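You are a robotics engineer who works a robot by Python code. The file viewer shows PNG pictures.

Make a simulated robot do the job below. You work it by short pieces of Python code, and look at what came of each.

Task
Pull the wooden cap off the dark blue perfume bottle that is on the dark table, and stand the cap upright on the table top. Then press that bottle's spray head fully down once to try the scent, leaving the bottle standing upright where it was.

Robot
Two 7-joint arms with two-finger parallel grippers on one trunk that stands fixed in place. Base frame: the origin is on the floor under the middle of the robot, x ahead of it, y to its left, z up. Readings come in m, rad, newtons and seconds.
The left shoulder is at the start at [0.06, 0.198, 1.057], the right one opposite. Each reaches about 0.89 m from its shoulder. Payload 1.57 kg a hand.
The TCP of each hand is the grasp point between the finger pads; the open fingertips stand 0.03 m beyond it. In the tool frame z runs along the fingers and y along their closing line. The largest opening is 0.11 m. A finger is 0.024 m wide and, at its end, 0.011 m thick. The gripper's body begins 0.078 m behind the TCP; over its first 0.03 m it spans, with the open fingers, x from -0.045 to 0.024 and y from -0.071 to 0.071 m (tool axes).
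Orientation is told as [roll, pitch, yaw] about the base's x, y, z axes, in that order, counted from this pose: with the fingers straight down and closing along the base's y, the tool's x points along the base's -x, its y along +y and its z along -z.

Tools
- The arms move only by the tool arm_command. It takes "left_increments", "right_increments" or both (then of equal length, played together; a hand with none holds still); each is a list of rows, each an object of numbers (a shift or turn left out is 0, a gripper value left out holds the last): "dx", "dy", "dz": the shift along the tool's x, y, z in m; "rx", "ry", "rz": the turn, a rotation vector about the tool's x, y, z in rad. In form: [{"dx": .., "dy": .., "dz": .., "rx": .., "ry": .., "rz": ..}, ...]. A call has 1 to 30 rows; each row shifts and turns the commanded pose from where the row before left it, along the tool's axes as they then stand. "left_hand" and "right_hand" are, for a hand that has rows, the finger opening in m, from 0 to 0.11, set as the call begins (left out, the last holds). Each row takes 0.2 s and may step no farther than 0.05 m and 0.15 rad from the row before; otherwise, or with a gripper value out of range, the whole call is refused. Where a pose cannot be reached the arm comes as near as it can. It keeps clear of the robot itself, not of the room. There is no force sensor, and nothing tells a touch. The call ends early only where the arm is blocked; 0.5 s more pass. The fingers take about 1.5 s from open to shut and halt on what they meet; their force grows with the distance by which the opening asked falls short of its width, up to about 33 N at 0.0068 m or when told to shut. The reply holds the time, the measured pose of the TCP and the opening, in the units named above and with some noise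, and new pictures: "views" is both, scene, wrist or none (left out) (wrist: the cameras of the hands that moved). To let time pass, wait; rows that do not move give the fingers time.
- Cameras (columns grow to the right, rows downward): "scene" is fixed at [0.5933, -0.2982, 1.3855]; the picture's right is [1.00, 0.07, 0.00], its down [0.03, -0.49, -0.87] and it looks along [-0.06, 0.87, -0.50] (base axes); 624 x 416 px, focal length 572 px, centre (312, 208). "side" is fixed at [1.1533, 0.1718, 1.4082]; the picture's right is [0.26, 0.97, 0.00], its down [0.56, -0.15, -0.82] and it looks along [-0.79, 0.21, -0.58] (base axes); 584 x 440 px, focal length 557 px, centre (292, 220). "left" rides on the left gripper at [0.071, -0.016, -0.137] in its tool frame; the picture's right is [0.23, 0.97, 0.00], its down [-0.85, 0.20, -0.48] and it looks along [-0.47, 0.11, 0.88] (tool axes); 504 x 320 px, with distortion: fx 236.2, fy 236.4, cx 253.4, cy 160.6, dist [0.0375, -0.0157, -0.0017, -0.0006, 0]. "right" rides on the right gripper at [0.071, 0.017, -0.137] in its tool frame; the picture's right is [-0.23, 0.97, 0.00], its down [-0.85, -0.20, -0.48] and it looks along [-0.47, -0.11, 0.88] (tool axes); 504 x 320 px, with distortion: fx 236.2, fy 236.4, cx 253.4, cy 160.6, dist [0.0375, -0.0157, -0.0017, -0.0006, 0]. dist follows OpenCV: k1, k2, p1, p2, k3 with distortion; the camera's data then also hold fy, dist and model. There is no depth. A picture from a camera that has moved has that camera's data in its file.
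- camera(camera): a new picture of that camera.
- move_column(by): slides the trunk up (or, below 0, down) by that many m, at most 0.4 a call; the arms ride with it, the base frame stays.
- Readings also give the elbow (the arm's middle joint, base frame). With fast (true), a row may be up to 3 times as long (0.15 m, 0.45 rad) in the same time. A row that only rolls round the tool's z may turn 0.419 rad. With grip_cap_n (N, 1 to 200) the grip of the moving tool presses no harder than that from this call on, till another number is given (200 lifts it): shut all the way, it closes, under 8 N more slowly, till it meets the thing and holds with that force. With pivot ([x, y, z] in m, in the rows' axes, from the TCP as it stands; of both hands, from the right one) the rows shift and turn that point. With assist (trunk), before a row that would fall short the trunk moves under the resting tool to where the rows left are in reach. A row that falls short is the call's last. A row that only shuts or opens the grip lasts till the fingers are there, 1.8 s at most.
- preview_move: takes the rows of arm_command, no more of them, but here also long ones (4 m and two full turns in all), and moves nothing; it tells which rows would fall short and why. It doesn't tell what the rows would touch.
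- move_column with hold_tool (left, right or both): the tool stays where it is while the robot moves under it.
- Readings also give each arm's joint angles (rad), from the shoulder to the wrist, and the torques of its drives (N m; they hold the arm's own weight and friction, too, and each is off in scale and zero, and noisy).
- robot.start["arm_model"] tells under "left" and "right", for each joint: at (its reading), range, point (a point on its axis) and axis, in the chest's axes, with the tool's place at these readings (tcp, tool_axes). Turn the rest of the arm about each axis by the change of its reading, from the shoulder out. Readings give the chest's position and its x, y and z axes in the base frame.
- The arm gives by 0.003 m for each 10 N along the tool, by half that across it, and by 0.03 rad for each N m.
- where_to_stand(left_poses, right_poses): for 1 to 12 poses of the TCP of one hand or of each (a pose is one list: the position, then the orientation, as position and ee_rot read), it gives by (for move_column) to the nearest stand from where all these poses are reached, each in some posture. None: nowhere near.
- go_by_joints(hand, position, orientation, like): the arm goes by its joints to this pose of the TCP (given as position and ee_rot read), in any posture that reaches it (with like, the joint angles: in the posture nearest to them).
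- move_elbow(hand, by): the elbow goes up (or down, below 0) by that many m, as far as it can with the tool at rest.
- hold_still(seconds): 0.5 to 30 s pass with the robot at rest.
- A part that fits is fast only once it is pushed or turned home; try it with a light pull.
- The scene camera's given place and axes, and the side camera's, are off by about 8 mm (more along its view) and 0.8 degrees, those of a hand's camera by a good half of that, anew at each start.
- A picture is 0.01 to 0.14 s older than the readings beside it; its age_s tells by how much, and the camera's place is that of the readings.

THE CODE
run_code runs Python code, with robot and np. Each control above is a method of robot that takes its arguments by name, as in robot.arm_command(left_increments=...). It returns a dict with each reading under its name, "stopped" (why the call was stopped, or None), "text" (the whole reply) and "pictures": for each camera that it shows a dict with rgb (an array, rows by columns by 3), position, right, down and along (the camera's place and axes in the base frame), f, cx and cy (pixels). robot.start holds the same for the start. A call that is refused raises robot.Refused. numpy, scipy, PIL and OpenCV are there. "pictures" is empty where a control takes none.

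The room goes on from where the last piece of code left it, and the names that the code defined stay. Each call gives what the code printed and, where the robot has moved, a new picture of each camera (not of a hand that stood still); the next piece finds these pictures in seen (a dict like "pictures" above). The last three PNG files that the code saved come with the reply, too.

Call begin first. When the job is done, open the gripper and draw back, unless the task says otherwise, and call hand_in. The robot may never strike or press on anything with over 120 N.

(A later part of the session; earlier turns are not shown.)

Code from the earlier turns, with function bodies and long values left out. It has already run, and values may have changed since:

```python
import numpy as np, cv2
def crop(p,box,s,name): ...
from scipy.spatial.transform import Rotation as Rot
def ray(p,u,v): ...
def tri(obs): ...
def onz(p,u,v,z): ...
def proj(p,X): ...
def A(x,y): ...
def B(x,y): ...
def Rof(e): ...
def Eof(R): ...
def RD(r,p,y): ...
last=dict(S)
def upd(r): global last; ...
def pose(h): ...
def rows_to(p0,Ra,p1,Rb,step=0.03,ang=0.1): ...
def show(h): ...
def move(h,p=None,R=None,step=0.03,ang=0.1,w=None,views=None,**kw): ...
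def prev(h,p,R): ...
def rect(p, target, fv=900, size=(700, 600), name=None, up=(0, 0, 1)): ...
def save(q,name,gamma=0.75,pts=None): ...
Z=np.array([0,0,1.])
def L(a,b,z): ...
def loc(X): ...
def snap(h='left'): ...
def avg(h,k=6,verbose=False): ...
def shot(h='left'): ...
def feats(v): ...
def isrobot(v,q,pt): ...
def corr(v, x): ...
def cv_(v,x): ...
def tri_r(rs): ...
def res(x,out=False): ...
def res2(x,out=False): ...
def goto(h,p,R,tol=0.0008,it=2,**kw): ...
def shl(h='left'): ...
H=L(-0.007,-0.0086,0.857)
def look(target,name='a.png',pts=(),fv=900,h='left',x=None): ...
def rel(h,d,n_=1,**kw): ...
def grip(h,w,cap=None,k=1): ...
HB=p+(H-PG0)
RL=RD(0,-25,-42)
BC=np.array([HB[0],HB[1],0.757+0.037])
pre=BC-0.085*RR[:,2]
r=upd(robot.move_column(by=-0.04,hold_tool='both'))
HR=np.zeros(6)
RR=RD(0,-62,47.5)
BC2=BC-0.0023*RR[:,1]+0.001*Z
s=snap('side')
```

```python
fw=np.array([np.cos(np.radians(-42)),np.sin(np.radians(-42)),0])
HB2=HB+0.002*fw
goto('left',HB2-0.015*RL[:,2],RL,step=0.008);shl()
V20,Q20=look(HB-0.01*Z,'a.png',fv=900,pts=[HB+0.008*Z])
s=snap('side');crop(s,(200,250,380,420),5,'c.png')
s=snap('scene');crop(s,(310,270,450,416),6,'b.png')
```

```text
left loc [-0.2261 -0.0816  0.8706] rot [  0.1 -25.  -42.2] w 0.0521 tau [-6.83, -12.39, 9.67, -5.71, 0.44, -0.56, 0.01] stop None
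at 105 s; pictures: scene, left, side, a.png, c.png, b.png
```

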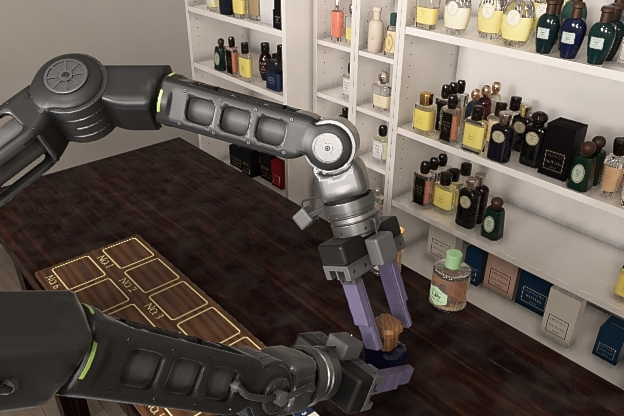

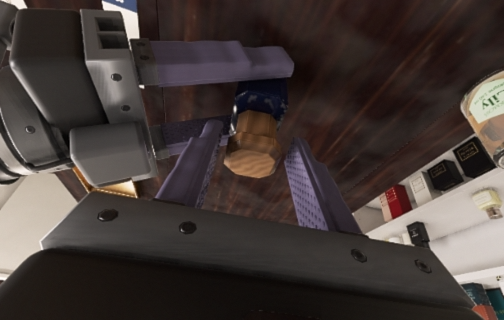

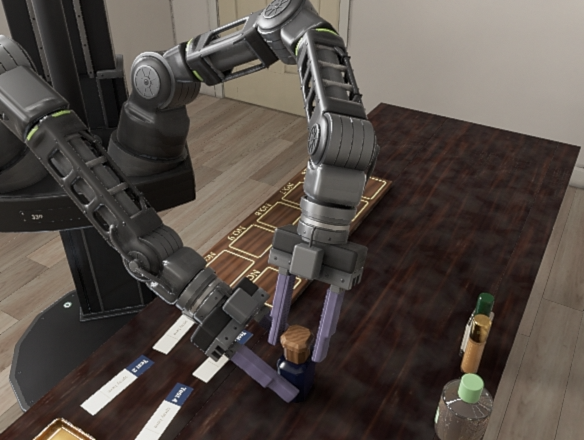

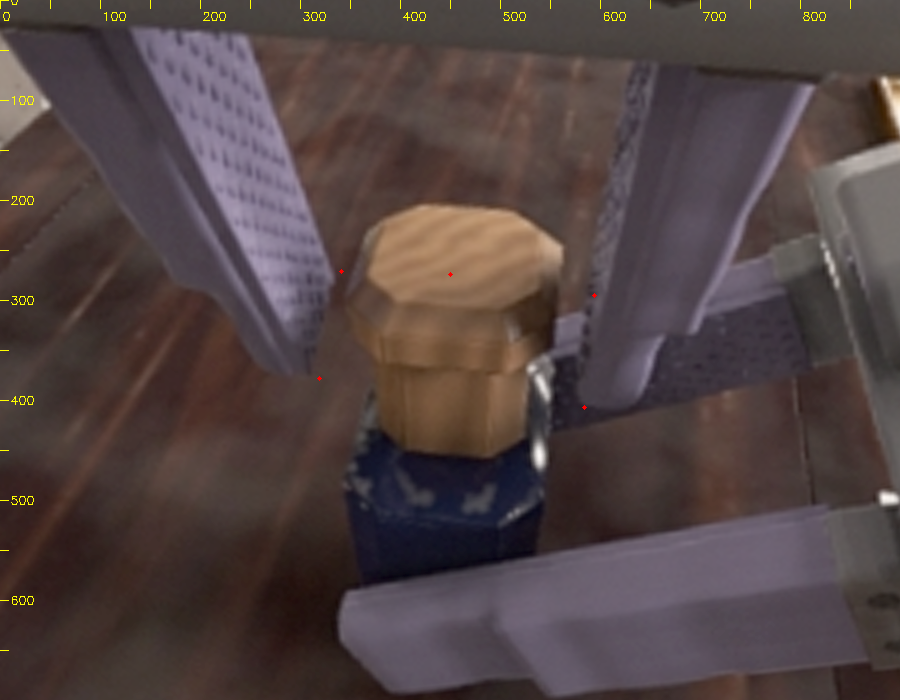

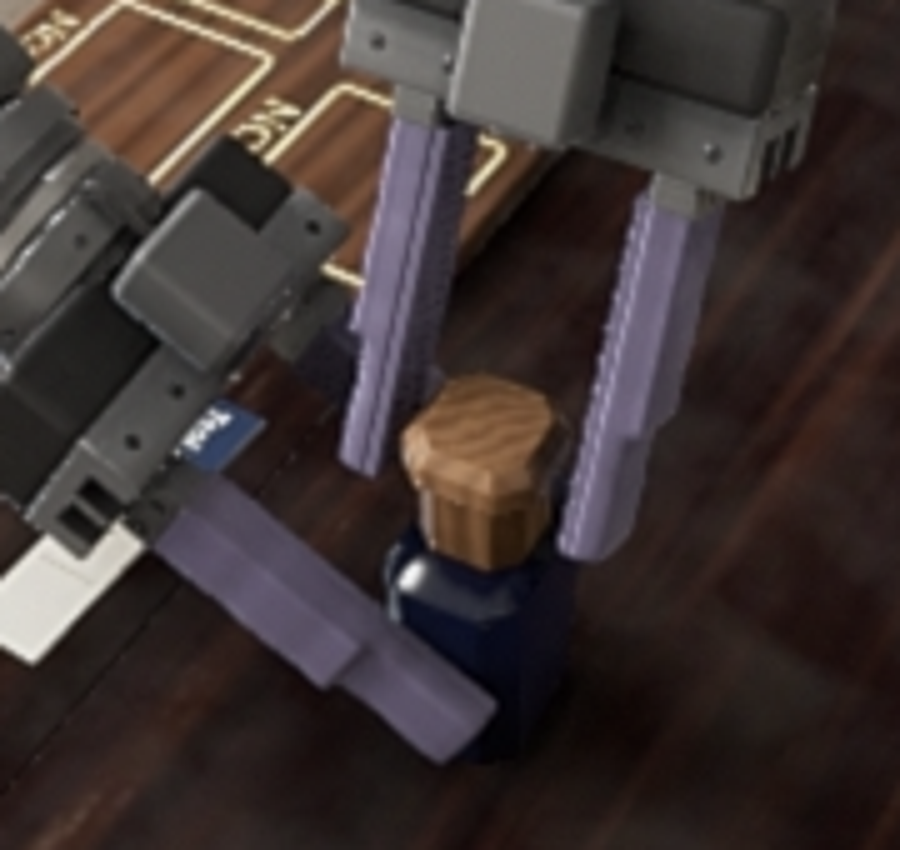

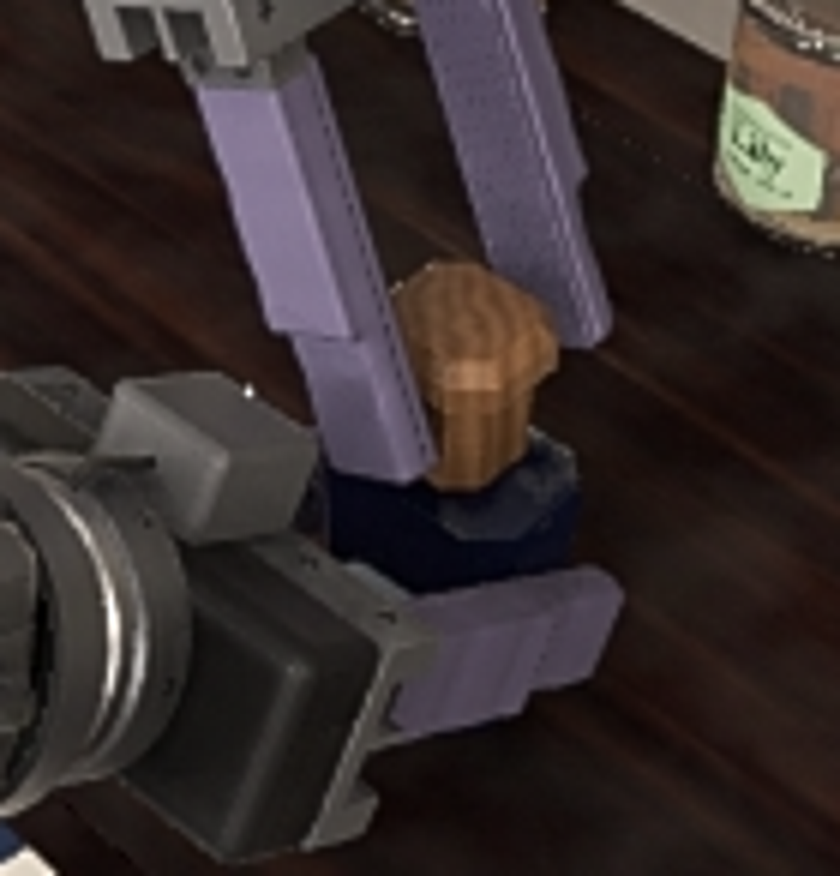

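```python
rel('left',-0.001*RL[:,1]+0.001*fw)
grip('left',0.0,6,k=8);shl()
grip('left',0.0,30,k=4);shl()
PC0,RC0=pose('left');PR0,_=pose('right')
for i in range(5):
    rel('left',[0,0,0.003],2);shl();print('   right',np.array(last['right_position'])-PR0,last['right_joint torques'])
V21,Q21=look(HB-0.01*Z,'a.png',fv=900)
s=snap('side');crop(s,(200,250,380,420),5,'c.png')
s=snap('scene');crop(s,(310,270,450,416),6,'b.png')
```

```text
left loc [-0.2282 -0.081   0.87  ] rot [ -0.3 -25.3 -41.6] w 0.0366 tau [-7.15, -12.41, 9.4, -5.07, 0.44, -0.5, 0.02] stop None
left loc [-0.228 -0.081  0.87 ] rot [ -0.5 -25.3 -41.6] w 0.0359 tau [-5.97, -12.66, 8.46, -6.31, -0.17, -0.4, 0.01] stop None
left loc [-0.2259 -0.0814  0.8711] rot [ -0.3 -25.2 -41.6] w 0.0359 tau [-7.2, -14.41, 10.32, -7.02, 0.17, -0.83, 0.06] stop None
   right [ 0.0004  0.0007 -0.0007] [-4.15, -18.62, 1.36, -5.16, 0.26, -0.53, -0.02]
left loc [-0.2259 -0.0816  0.877 ] rot [ -0.5 -25.2 -41.6] w 0.0359 tau [-6.57, -13.81, 8.73, -7.06, -0.32, -0.79, 0.07] stop None
   right [-0.0012  0.0004  0.    ] [-4.73, -17.53, 1.25, -5.18, 0.37, -0.66, -0.02]
left loc [-0.226  -0.0819  0.8794] rot [ -0.2 -25.  -41.7] w 0.0359 tau [-7.38, -12.68, 9.28, -5.35, 0.32, -0.74, 0.06] stop None
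   right [-0.0012  0.0003 -0.0001] [-4.99, -17.79, 1.46, -5.4, 0.28, -0.51, 0.06]
left loc [-0.2282 -0.0813  0.8829] rot [ -0.2 -25.  -41.7] w 0.0359 tau [-7.66, -13.03, 9.79, -5.94, 0.5, -0.49, 0.05] stop None
   right [-0.0012  0.0003 -0.0001] [-5.11, -17.66, 1.73, -5.11, 0.28, -0.6, -0.01]
left loc [-0.2271 -0.0822  0.8855] rot [ -0.2 -25.  -41.7] w 0.0359 tau [-6.83, -12.62, 9.82, -5.97, 0.49, -0.54, 0.0] stop None
   right [-0.0012  0.0003 -0.0001] [-5.34, -17.84, 1.98, -5.28, 0.2, -0.6, 0.02]
at 116 s; pictures: scene, left, side, a.png, c.png, b.png
```

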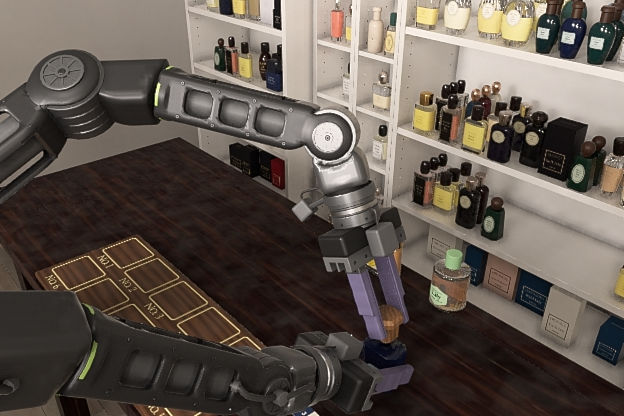

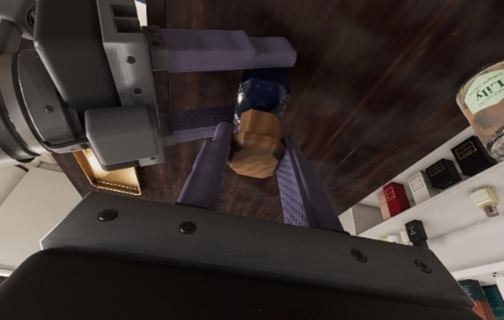

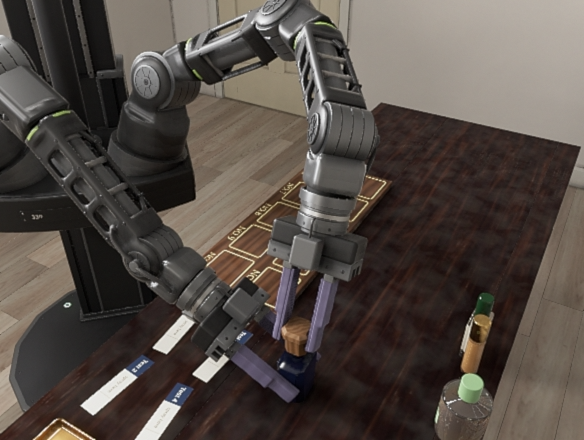

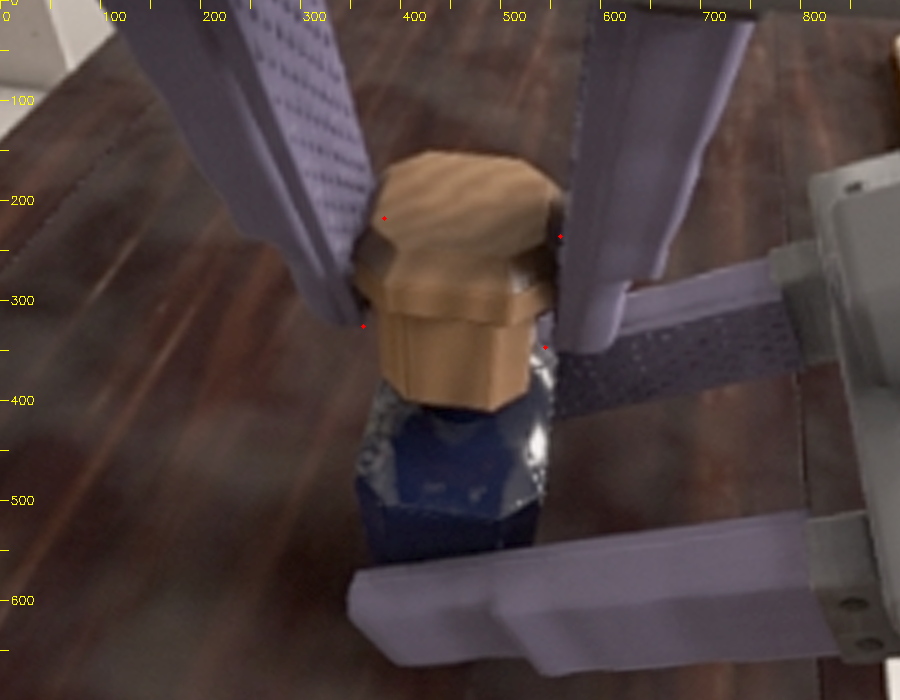

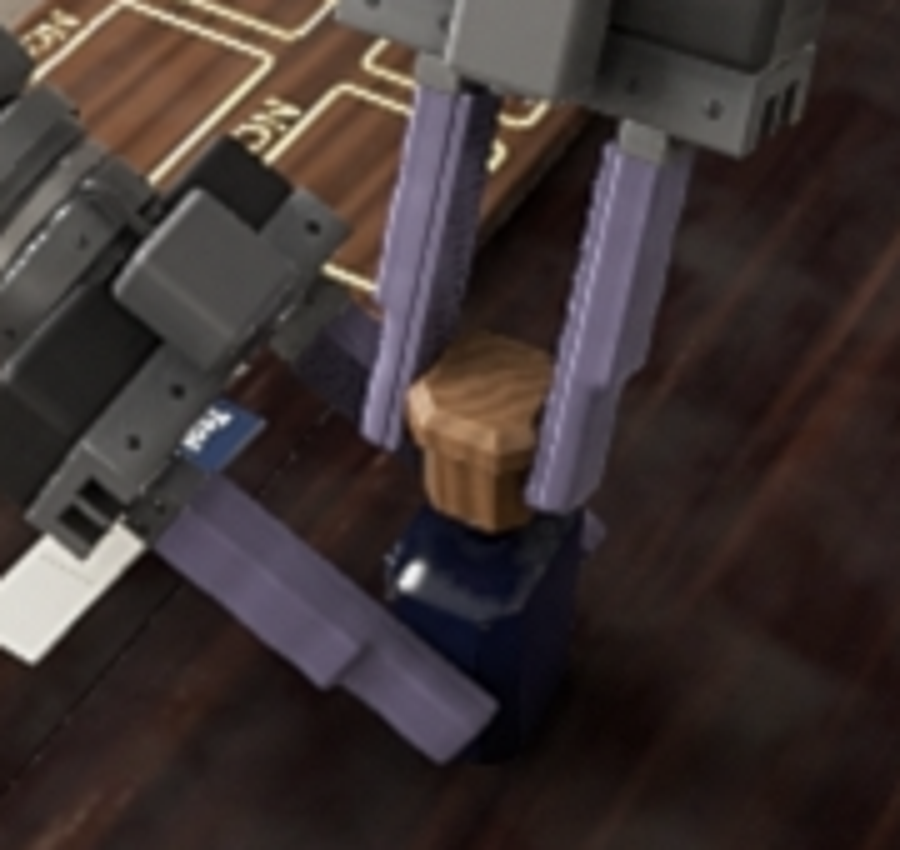

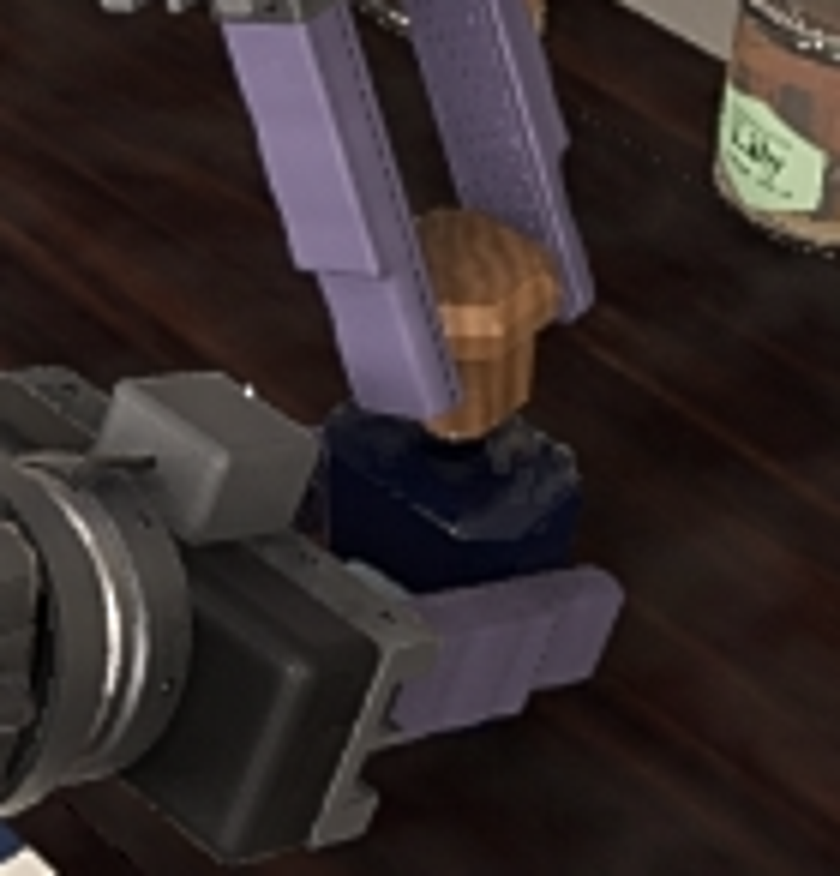

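```python
rel('left',[0,0,0.03],8);shl()
rel('left',[0,0,0.025],4);shl()
V22,Q22=look(HB-0.02*Z,'a.png',fv=1100)
s=snap('side');crop(s,(230,270,360,410),6,'c.png')
s=snap('scene');crop(s,(310,270,450,416),6,'b.png')
```

```text
left loc [-0.2258 -0.0811  0.9154] rot [ -0.2 -25.  -41.7] w 0.0359 tau [-7.46, -12.34, 9.38, -6.05, 0.51, -0.58, 0.01] stop None
left loc [-0.227  -0.0806  0.9396] rot [ -0.2 -25.  -41.7] w 0.0359 tau [-6.85, -12.59, 9.02, -5.87, 0.4, -0.67, 0.04] stop None
at 120 s; pictures: scene, left, side, a.png, c.png, b.png
```

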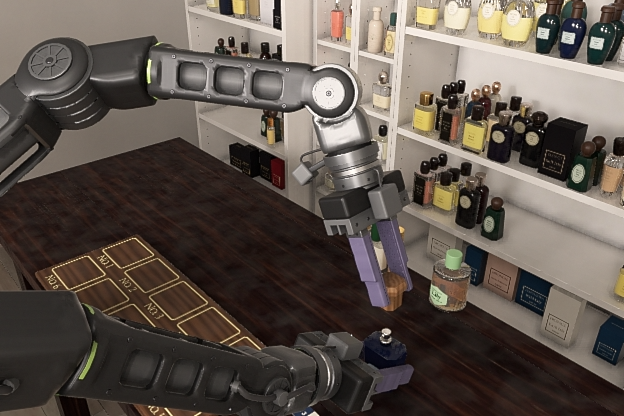

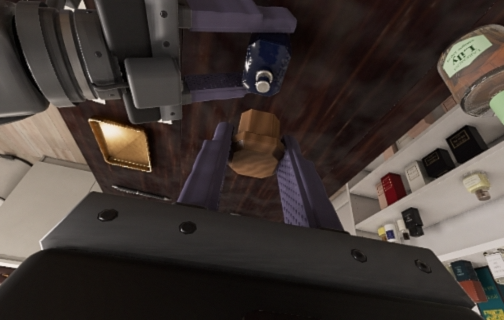

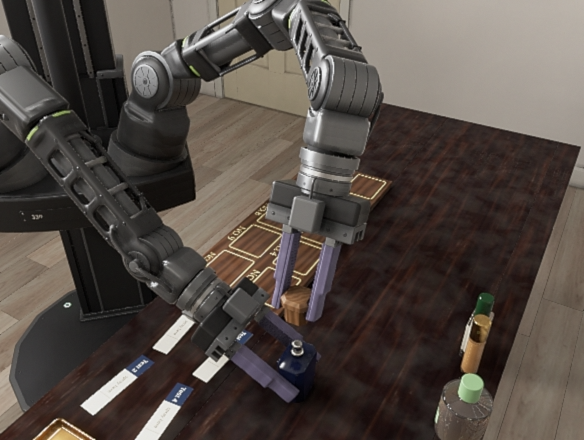

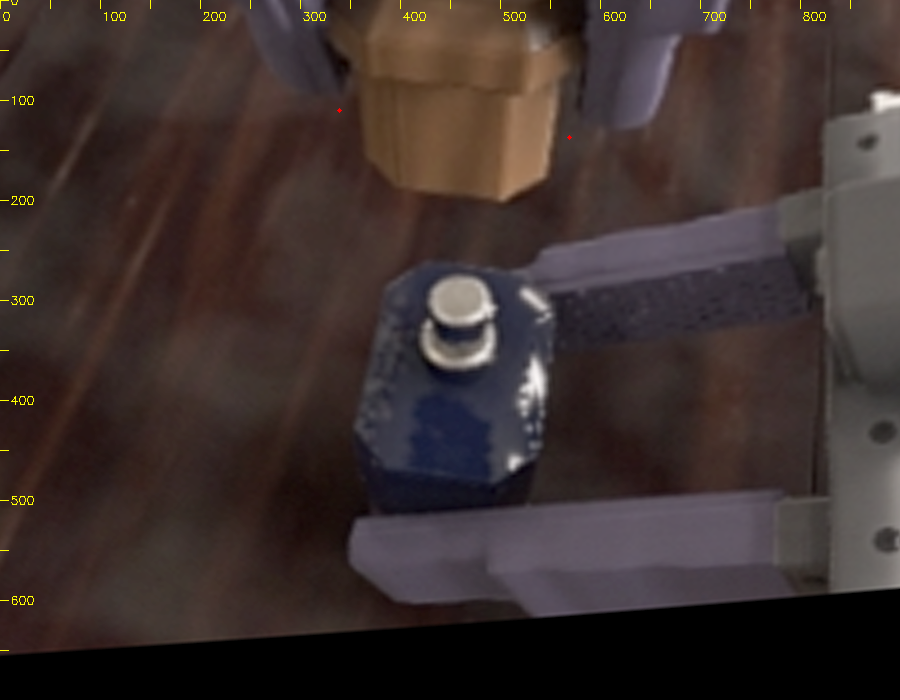

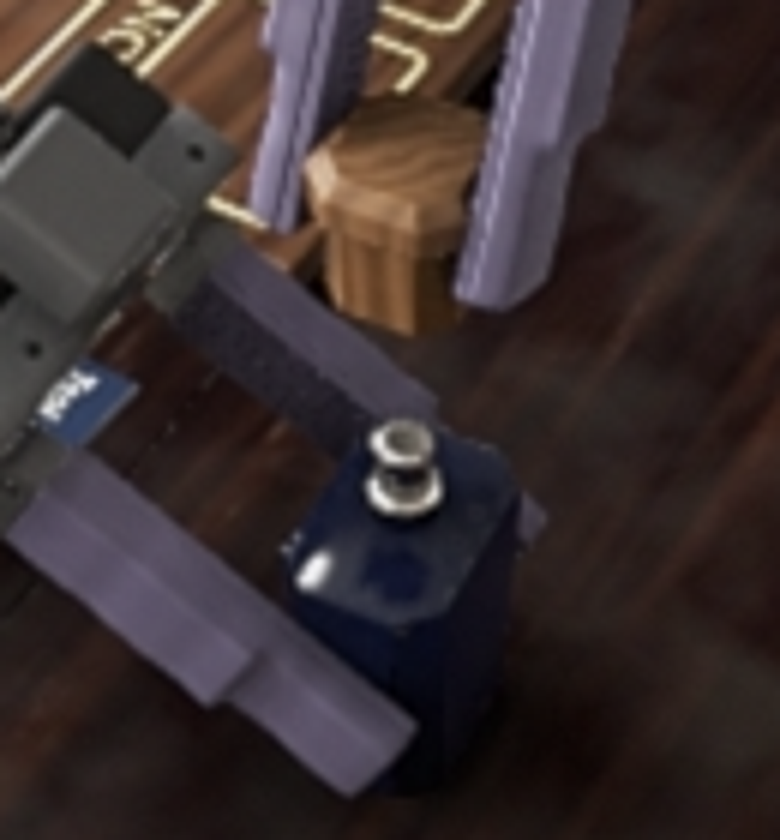

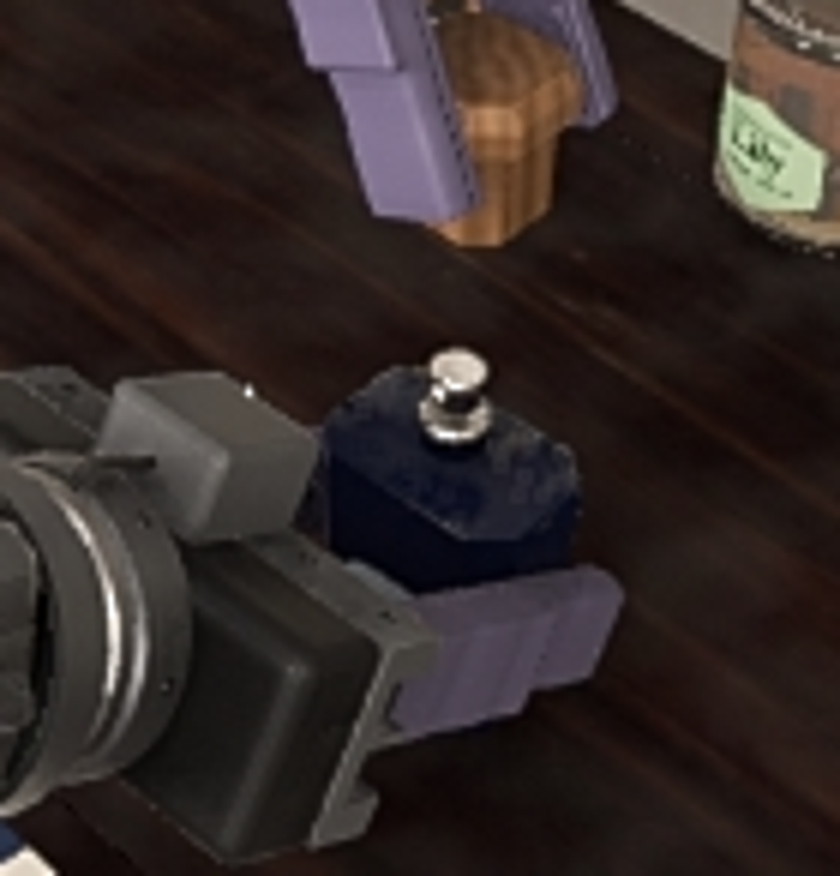

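```python
CP=L(-0.14,0.13,0)
RCp=Rot.from_euler('z',np.radians(32)).as_matrix()@RC0
move('left',CP+0.93*Z,RCp,step=0.02);shl()
goto('left',CP+0.815*Z,RCp,step=0.015);shl()
V23,Q23=look(CP+0.79*Z,'a.png',fv=900)
for i in range(6):
    rel('left',[0,0,-0.002],1);upd(robot.hold_still(seconds=0.5));shl()
V24,Q24=look(CP+0.79*Z,'b.png',fv=900)
s=snap('scene');u,v=proj(s,CP+0.78*Z).astype(int);crop(s,(u-60,v-70,u+60,v+40),7,'c.png')
```

```text
left loc [-0.1389  0.1282  0.9296] rot [ -0.8 -25.4  -9.5] w 0.0359 tau [-4.95, -11.24, 7.1, -7.23, 0.23, -0.6, 0.08] stop None
left loc [-0.1401  0.1321  0.8152] rot [ -0.3 -25.2  -9.7] w 0.0359 tau [-4.32, -11.55, 8.68, -6.61, 0.36, -0.57, 0.01] stop None
left loc [-0.1418  0.1316  0.813 ] rot [ -0.3 -25.2  -9.7] w 0.0359 tau [-4.69, -11.66, 8.32, -6.48, 0.27, -0.68, 0.04] stop None
left loc [-0.1407  0.1299  0.8101] rot [ -0.3 -25.2  -9.7] w 0.0359 tau [-4.67, -11.73, 8.24, -6.48, 0.24, -0.66, 0.04] stop None
left loc [-0.1411  0.1323  0.8082] rot [ -0.4 -25.2  -9.8] w 0.0359 tau [-4.68, -11.71, 8.22, -6.35, 0.26, -0.67, 0.03] stop None
left loc [-0.1408  0.1304  0.8044] rot [ -0.4 -25.2  -9.8] w 0.0359 tau [-4.59, -11.66, 8.22, -6.35, 0.23, -0.69, 0.03] stop None
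left loc [-0.1423  0.1315  0.8038] rot [ -0.4 -25.2  -9.8] w 0.0359 tau [-4.8, -11.72, 8.15, -6.18, 0.21, -0.75, 0.06] stop None
left loc [-0.1409  0.132   0.8026] rot [ -0.3 -25.2  -9.9] w 0.0359 tau [-4.69, -11.67, 8.2, -6.36, 0.22, -0.69, 0.04] stop None
at 135 s; pictures: scene, left, side, a.png, b.png, c.png
```

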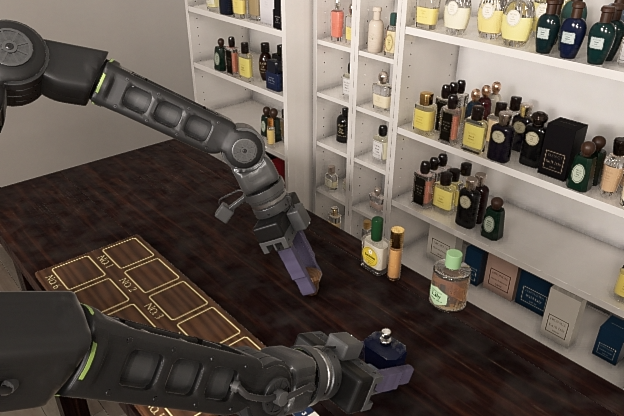

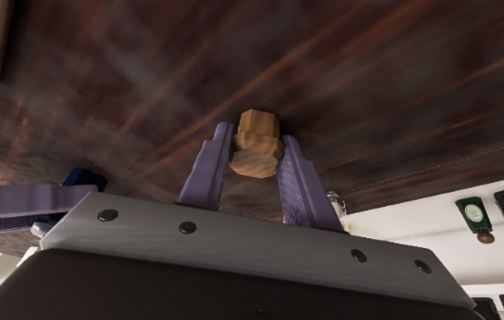

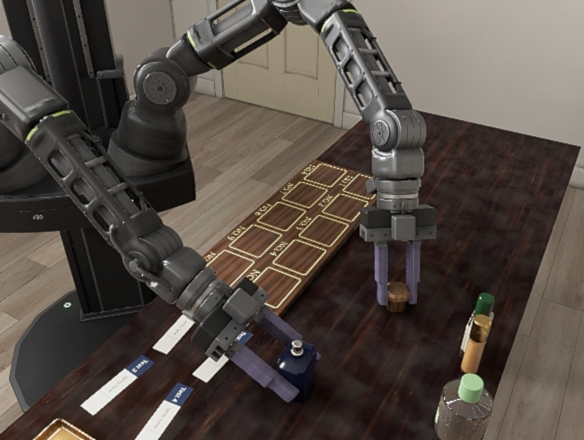

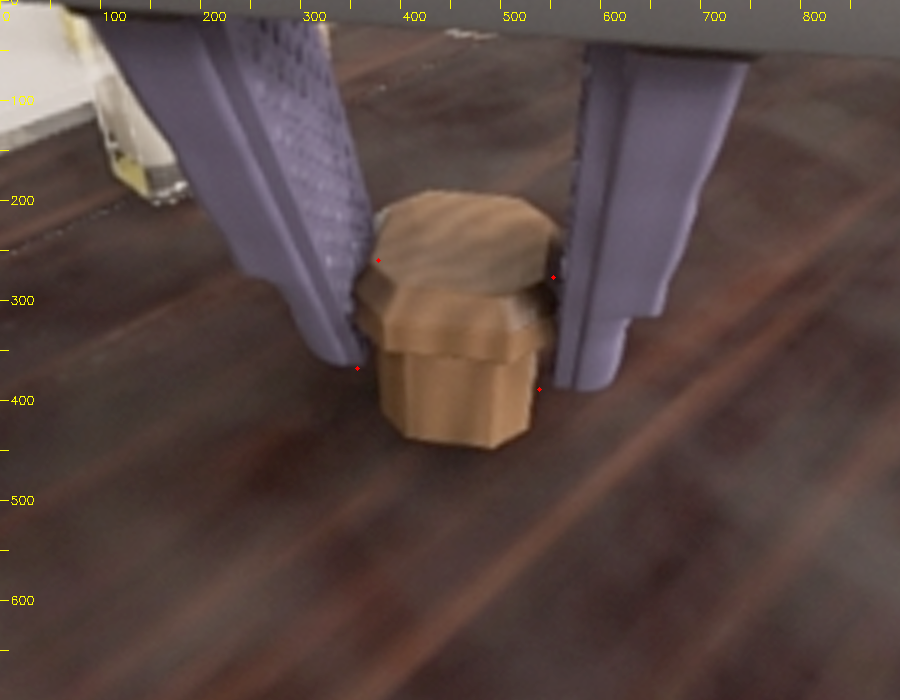

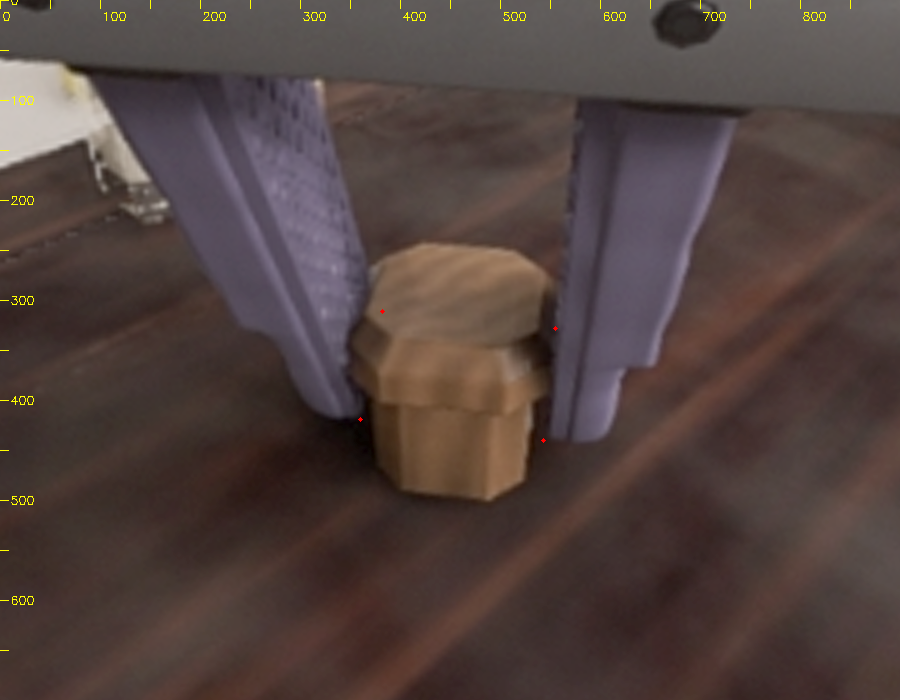

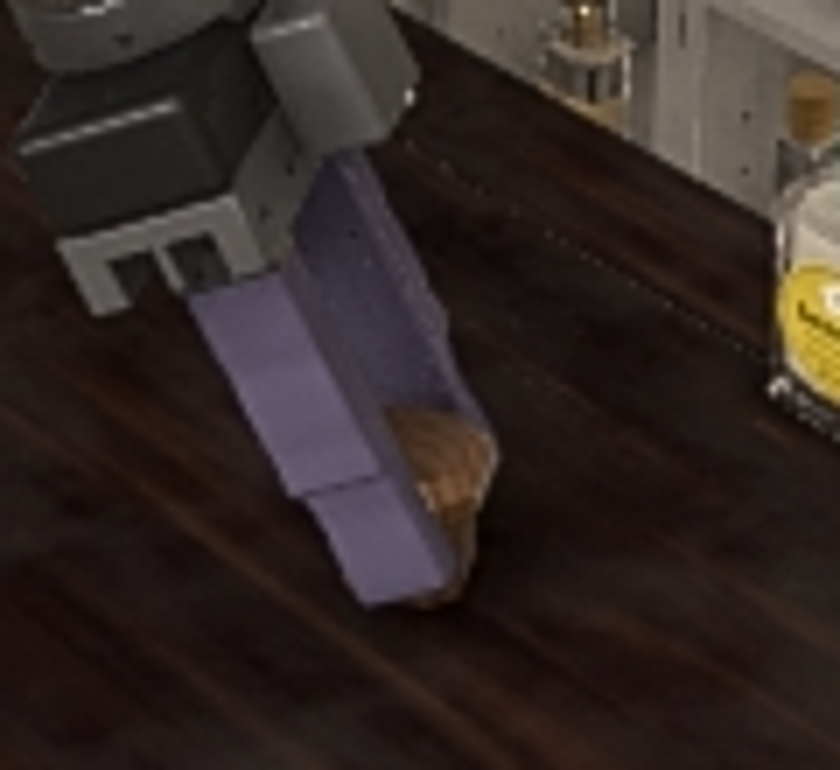

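```python
def tau(h,k=3):
    ts=[]
    for i in range(k):
        upd(robot.hold_still(seconds=0.5));ts.append(last[h+'_joint torques'])
    return np.mean(ts,0)
t0=tau('left')
for i in range(7):
    rel('left',[0,0,-0.001],1);t1=tau('left',2);print(loc(pose('left')[0]),(t1-t0).round(2))
    if t1[1]-t0[1]>0.7:break
```

```text
[-0.141   0.132   0.8008] [-0.   -0.06 -0.01 -0.04 -0.    0.01 -0.  ]
[-0.1413  0.1319  0.8005] [ 0.02 -0.03 -0.02 -0.   -0.01  0.    0.  ]
[-0.1415  0.1312  0.8004] [-0.02  0.01  0.01 -0.   -0.01  0.02  0.01]
[-0.1415  0.1312  0.8003] [ 0.17  1.   -1.03  1.12 -0.04  0.39  0.01]
at 142 s; pictures: scene, side
```

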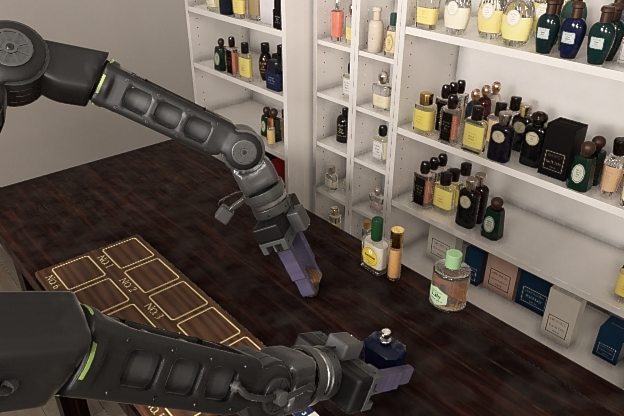

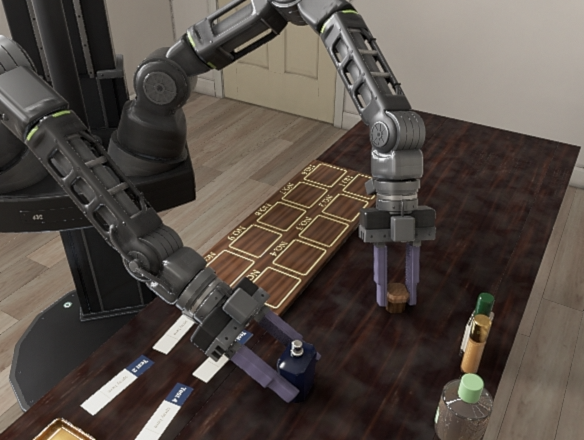

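```python
grip('left',0.042,k=3);grip('left',0.06,k=3)
p,R=pose('left');CAPPOS=p+0.015*R[:,2]
rel('left',-0.05*R[:,2],8);rel('left',[0,0,0.06],3);shl()
V25,Q25=look(CP+0.78*Z,'a.png',fv=1100)
grip('right',0.062,k=3);grip('right',0.085,k=3)
rel('right',-0.045*RR[:,2],8);rel('right',[0,0,0.03],3);show('right')
VR3,QR3=look(BC+0.03*Z,'b.png',h='right',x=HR,fv=1400)
```

```text
left loc [-0.1517  0.1504  0.9038] rot [ -0.2 -25.7  -9.7] w 0.0597 tau [-4.54, -9.77, 6.98, -7.66, 0.28, -0.58, 0.02] stop None
right t 154.8 pos [0.6255 0.2685 0.854 ] rot [ -0.1 -62.1  47.4] w 0.085 stopped None
   q [-0.726, 1.056, -0.19, 1.501, -0.426, -0.29, 0.211] tau [-5.5, -17.34, 2.59, -5.67, 0.14, -0.83, 0.06] elbow [0.2769, -0.0648, 1.1751] chest z 0.9983
at 155 s; pictures: scene, right, left, side, a.png, b.png
```

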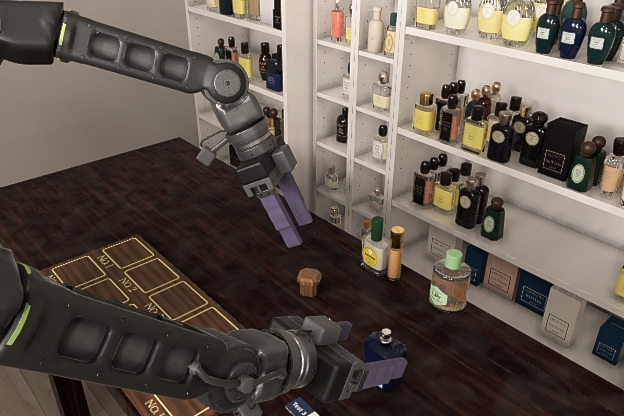

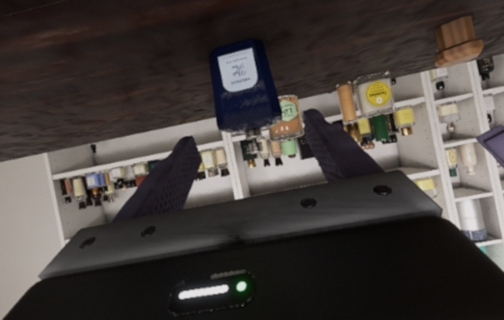

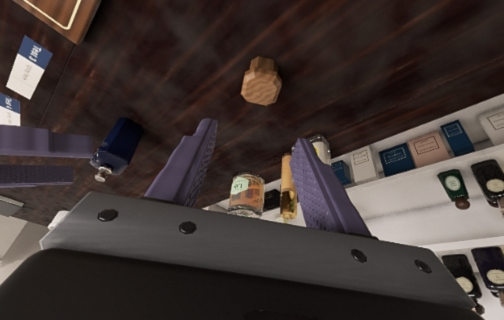

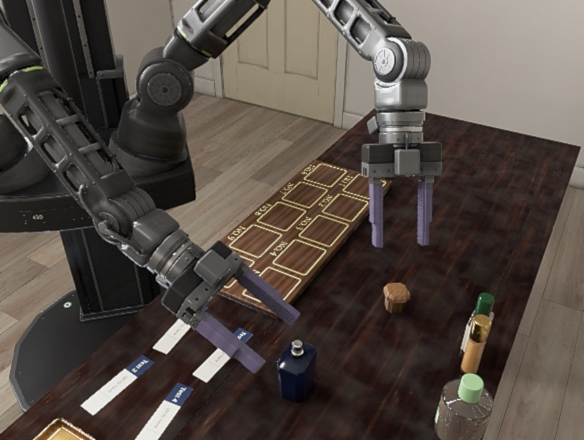

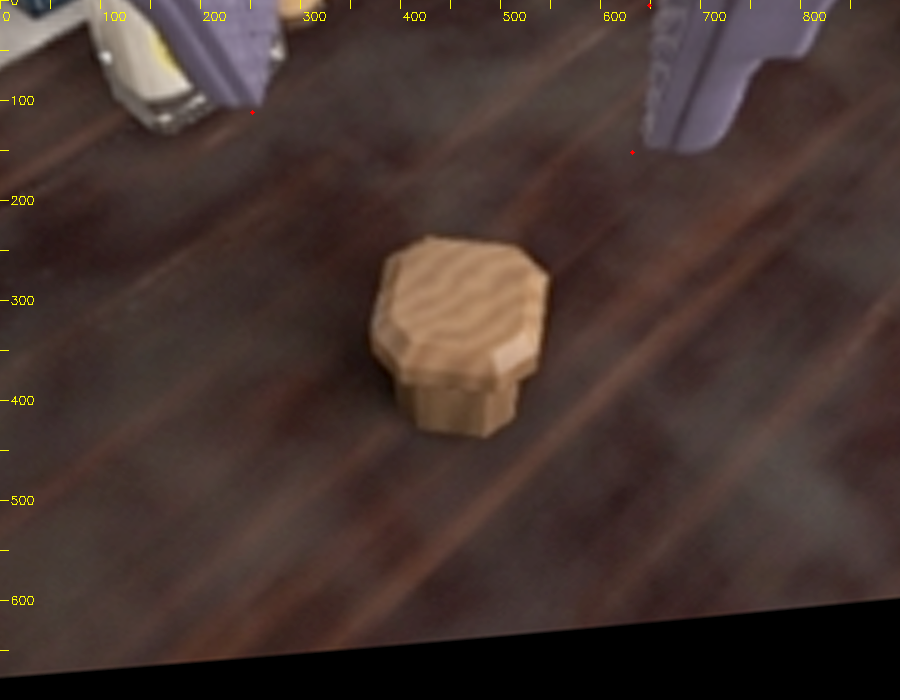

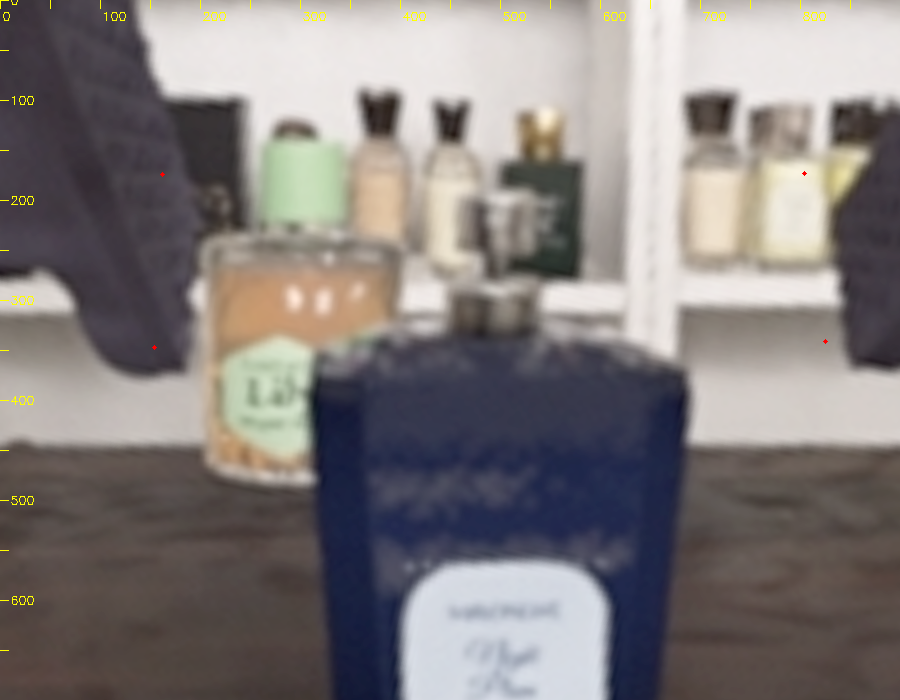

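```python
rel('right',[-0.04,-0.045,0.04],4)
move('right',[0.46,-0.12,1.0],RD(0,-45,15));show('right')
def tcp_for(axis_xy,zc,R,beyond=0.002):
    f=R[:,2].copy();f[2]=0;f/=np.linalg.norm(f)
    c=np.array([axis_xy[0],axis_xy[1],zc])+beyond*f
    return c-0.03*R[:,2]-0.012*R[:,0]
for tl in (45,55,60):
  for yw in (40,49):
    R=RD(0,-tl,yw);ps=[tcp_for(HB,0.828,R),tcp_for(HB,0.828,R)-0.05*R[:,2],tcp_for(H,0.828,R),tcp_for(H,0.835,R)]
    print(tl,yw,robot.where_to_stand(left_poses=[list(p)+list(Eof(R)) for p in ps])['text'])
```

```text
right t 160.5 pos [ 0.4595 -0.1188  0.9996] rot [  0.3 -44.9  15. ] w 0.085 stopped None
   q [-2.239, 0.642, -2.135, 2.426, 0.845, 0.431, -0.85] tau [-1.65, -0.15, -0.73, -6.22, 0.48, -0.47, -0.02] elbow [-0.022, -0.1406, 1.2929] chest z 0.9978
45 40 by: 0.0
45 49 by: 0.0
55 40 by: 0.0
55 49 by: 0.0
60 40 by: 0.0
60 49 by: 0.0
at 160 s; pictures: scene, right, side
```

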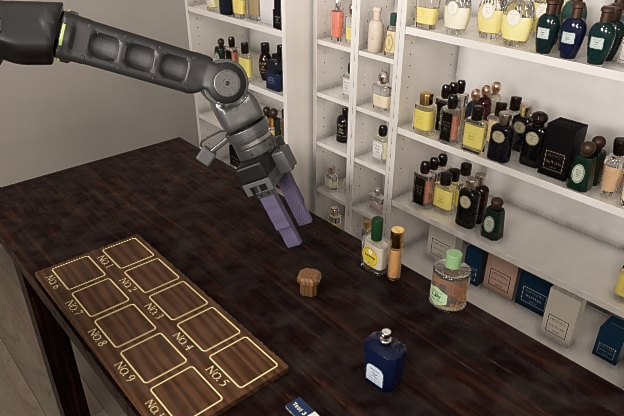

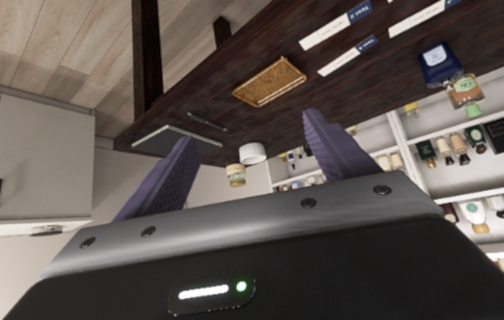

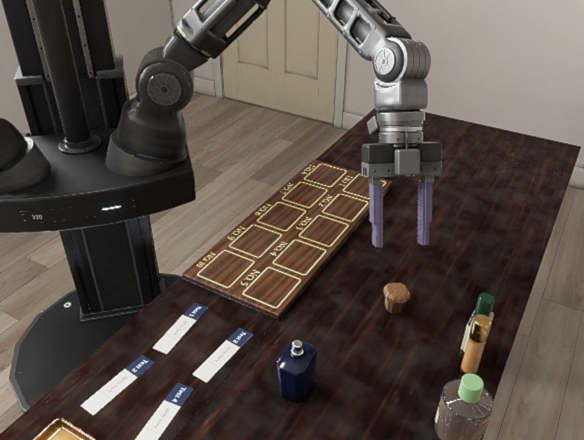

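```python
RK=RD(0,-55,44)
PK=tcp_for(HB,0.828,RK)
mid=np.array([0.58,0.36,0.95])
prev('left',mid,RD(0,-40,20))
move('left',mid,RD(0,-40,20),w=0.03)
prev('left',PK-0.05*RK[:,2]+0.01*Z,RK)
goto('left',PK-0.05*RK[:,2]+0.01*Z,RK);show('left')
AX=np.array([HB[0],HB[1],0])
V26,Q26=look(AX+0.83*Z,'a.png',fv=1400,pts=[AX+z*Z for z in(0.827,0.835,0.8495)])
```

```text
every row is in reach
every row is in reach
left t 165.8 pos [0.6188 0.2718 0.8944] rot [  0.3 -55.1  43.7] w 0.0299 stopped None
   q [0.3, 0.59, 0.565, 1.951, -1.894, 1.223, 2.094] tau [-6.31, -10.07, 6.88, -6.54, -1.23, 0.8, 0.02] elbow [0.2545, 0.3174, 1.2088] chest z 0.9979
at 166 s; pictures: scene, left, side, a.png
```

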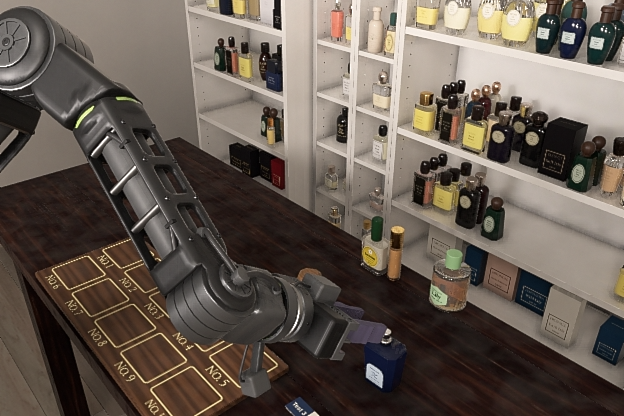

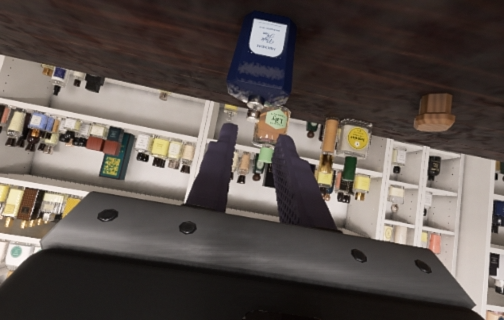

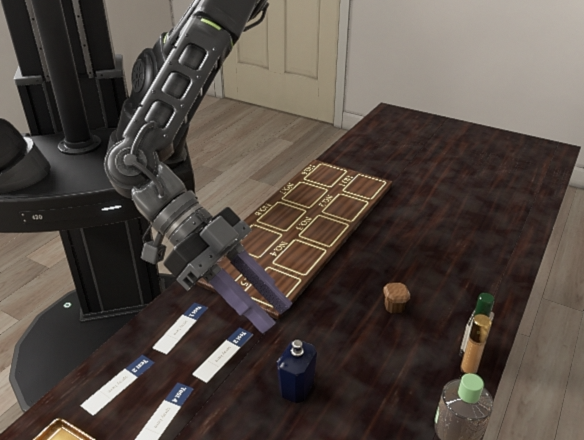

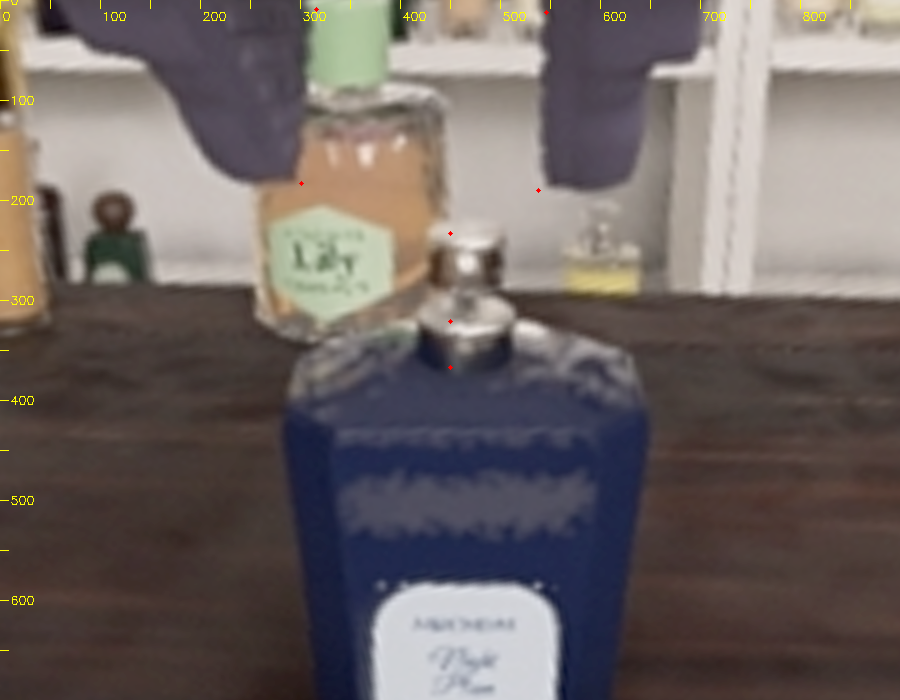

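```python
X,e=tri([(Q22,460,298),(Q26,466,233)]);print('head top',X,e)
X2,e=tri([(Q22,458,342),(Q26,466,315)]);print('collar top',X2,e)
AX=np.array([*(X[:2]+X2[:2])/2,0])
PK=tcp_for(AX,0.829,RK)
goto('left',PK-0.02*RK[:,2]+0.003*Z,RK,step=0.008);shl()
V27,Q27=look(AX+0.835*Z,'a.png',fv=1400,pts=[AX+z*Z for z in(0.827,0.835,0.8495)])
s=snap('side');crop(s,(230,290,360,410),7,'c.png')
s=snap('scene');crop(s,(320,290,440,400),7,'b.png')
```

```text
head top [0.661  0.3079 0.8507] [0.0009, 0.0009]
collar top [0.6608 0.3084 0.8366] [0.0002, 0.0002]
left loc [-0.2604 -0.0838  0.8709] rot [ -0.6 -54.9  44.9] w 0.0299 tau [-6.74, -11.19, 6.84, -5.92, -1.23, 0.69, 0.02] stop None
at 170 s; pictures: scene, left, side, a.png, c.png, b.png
```

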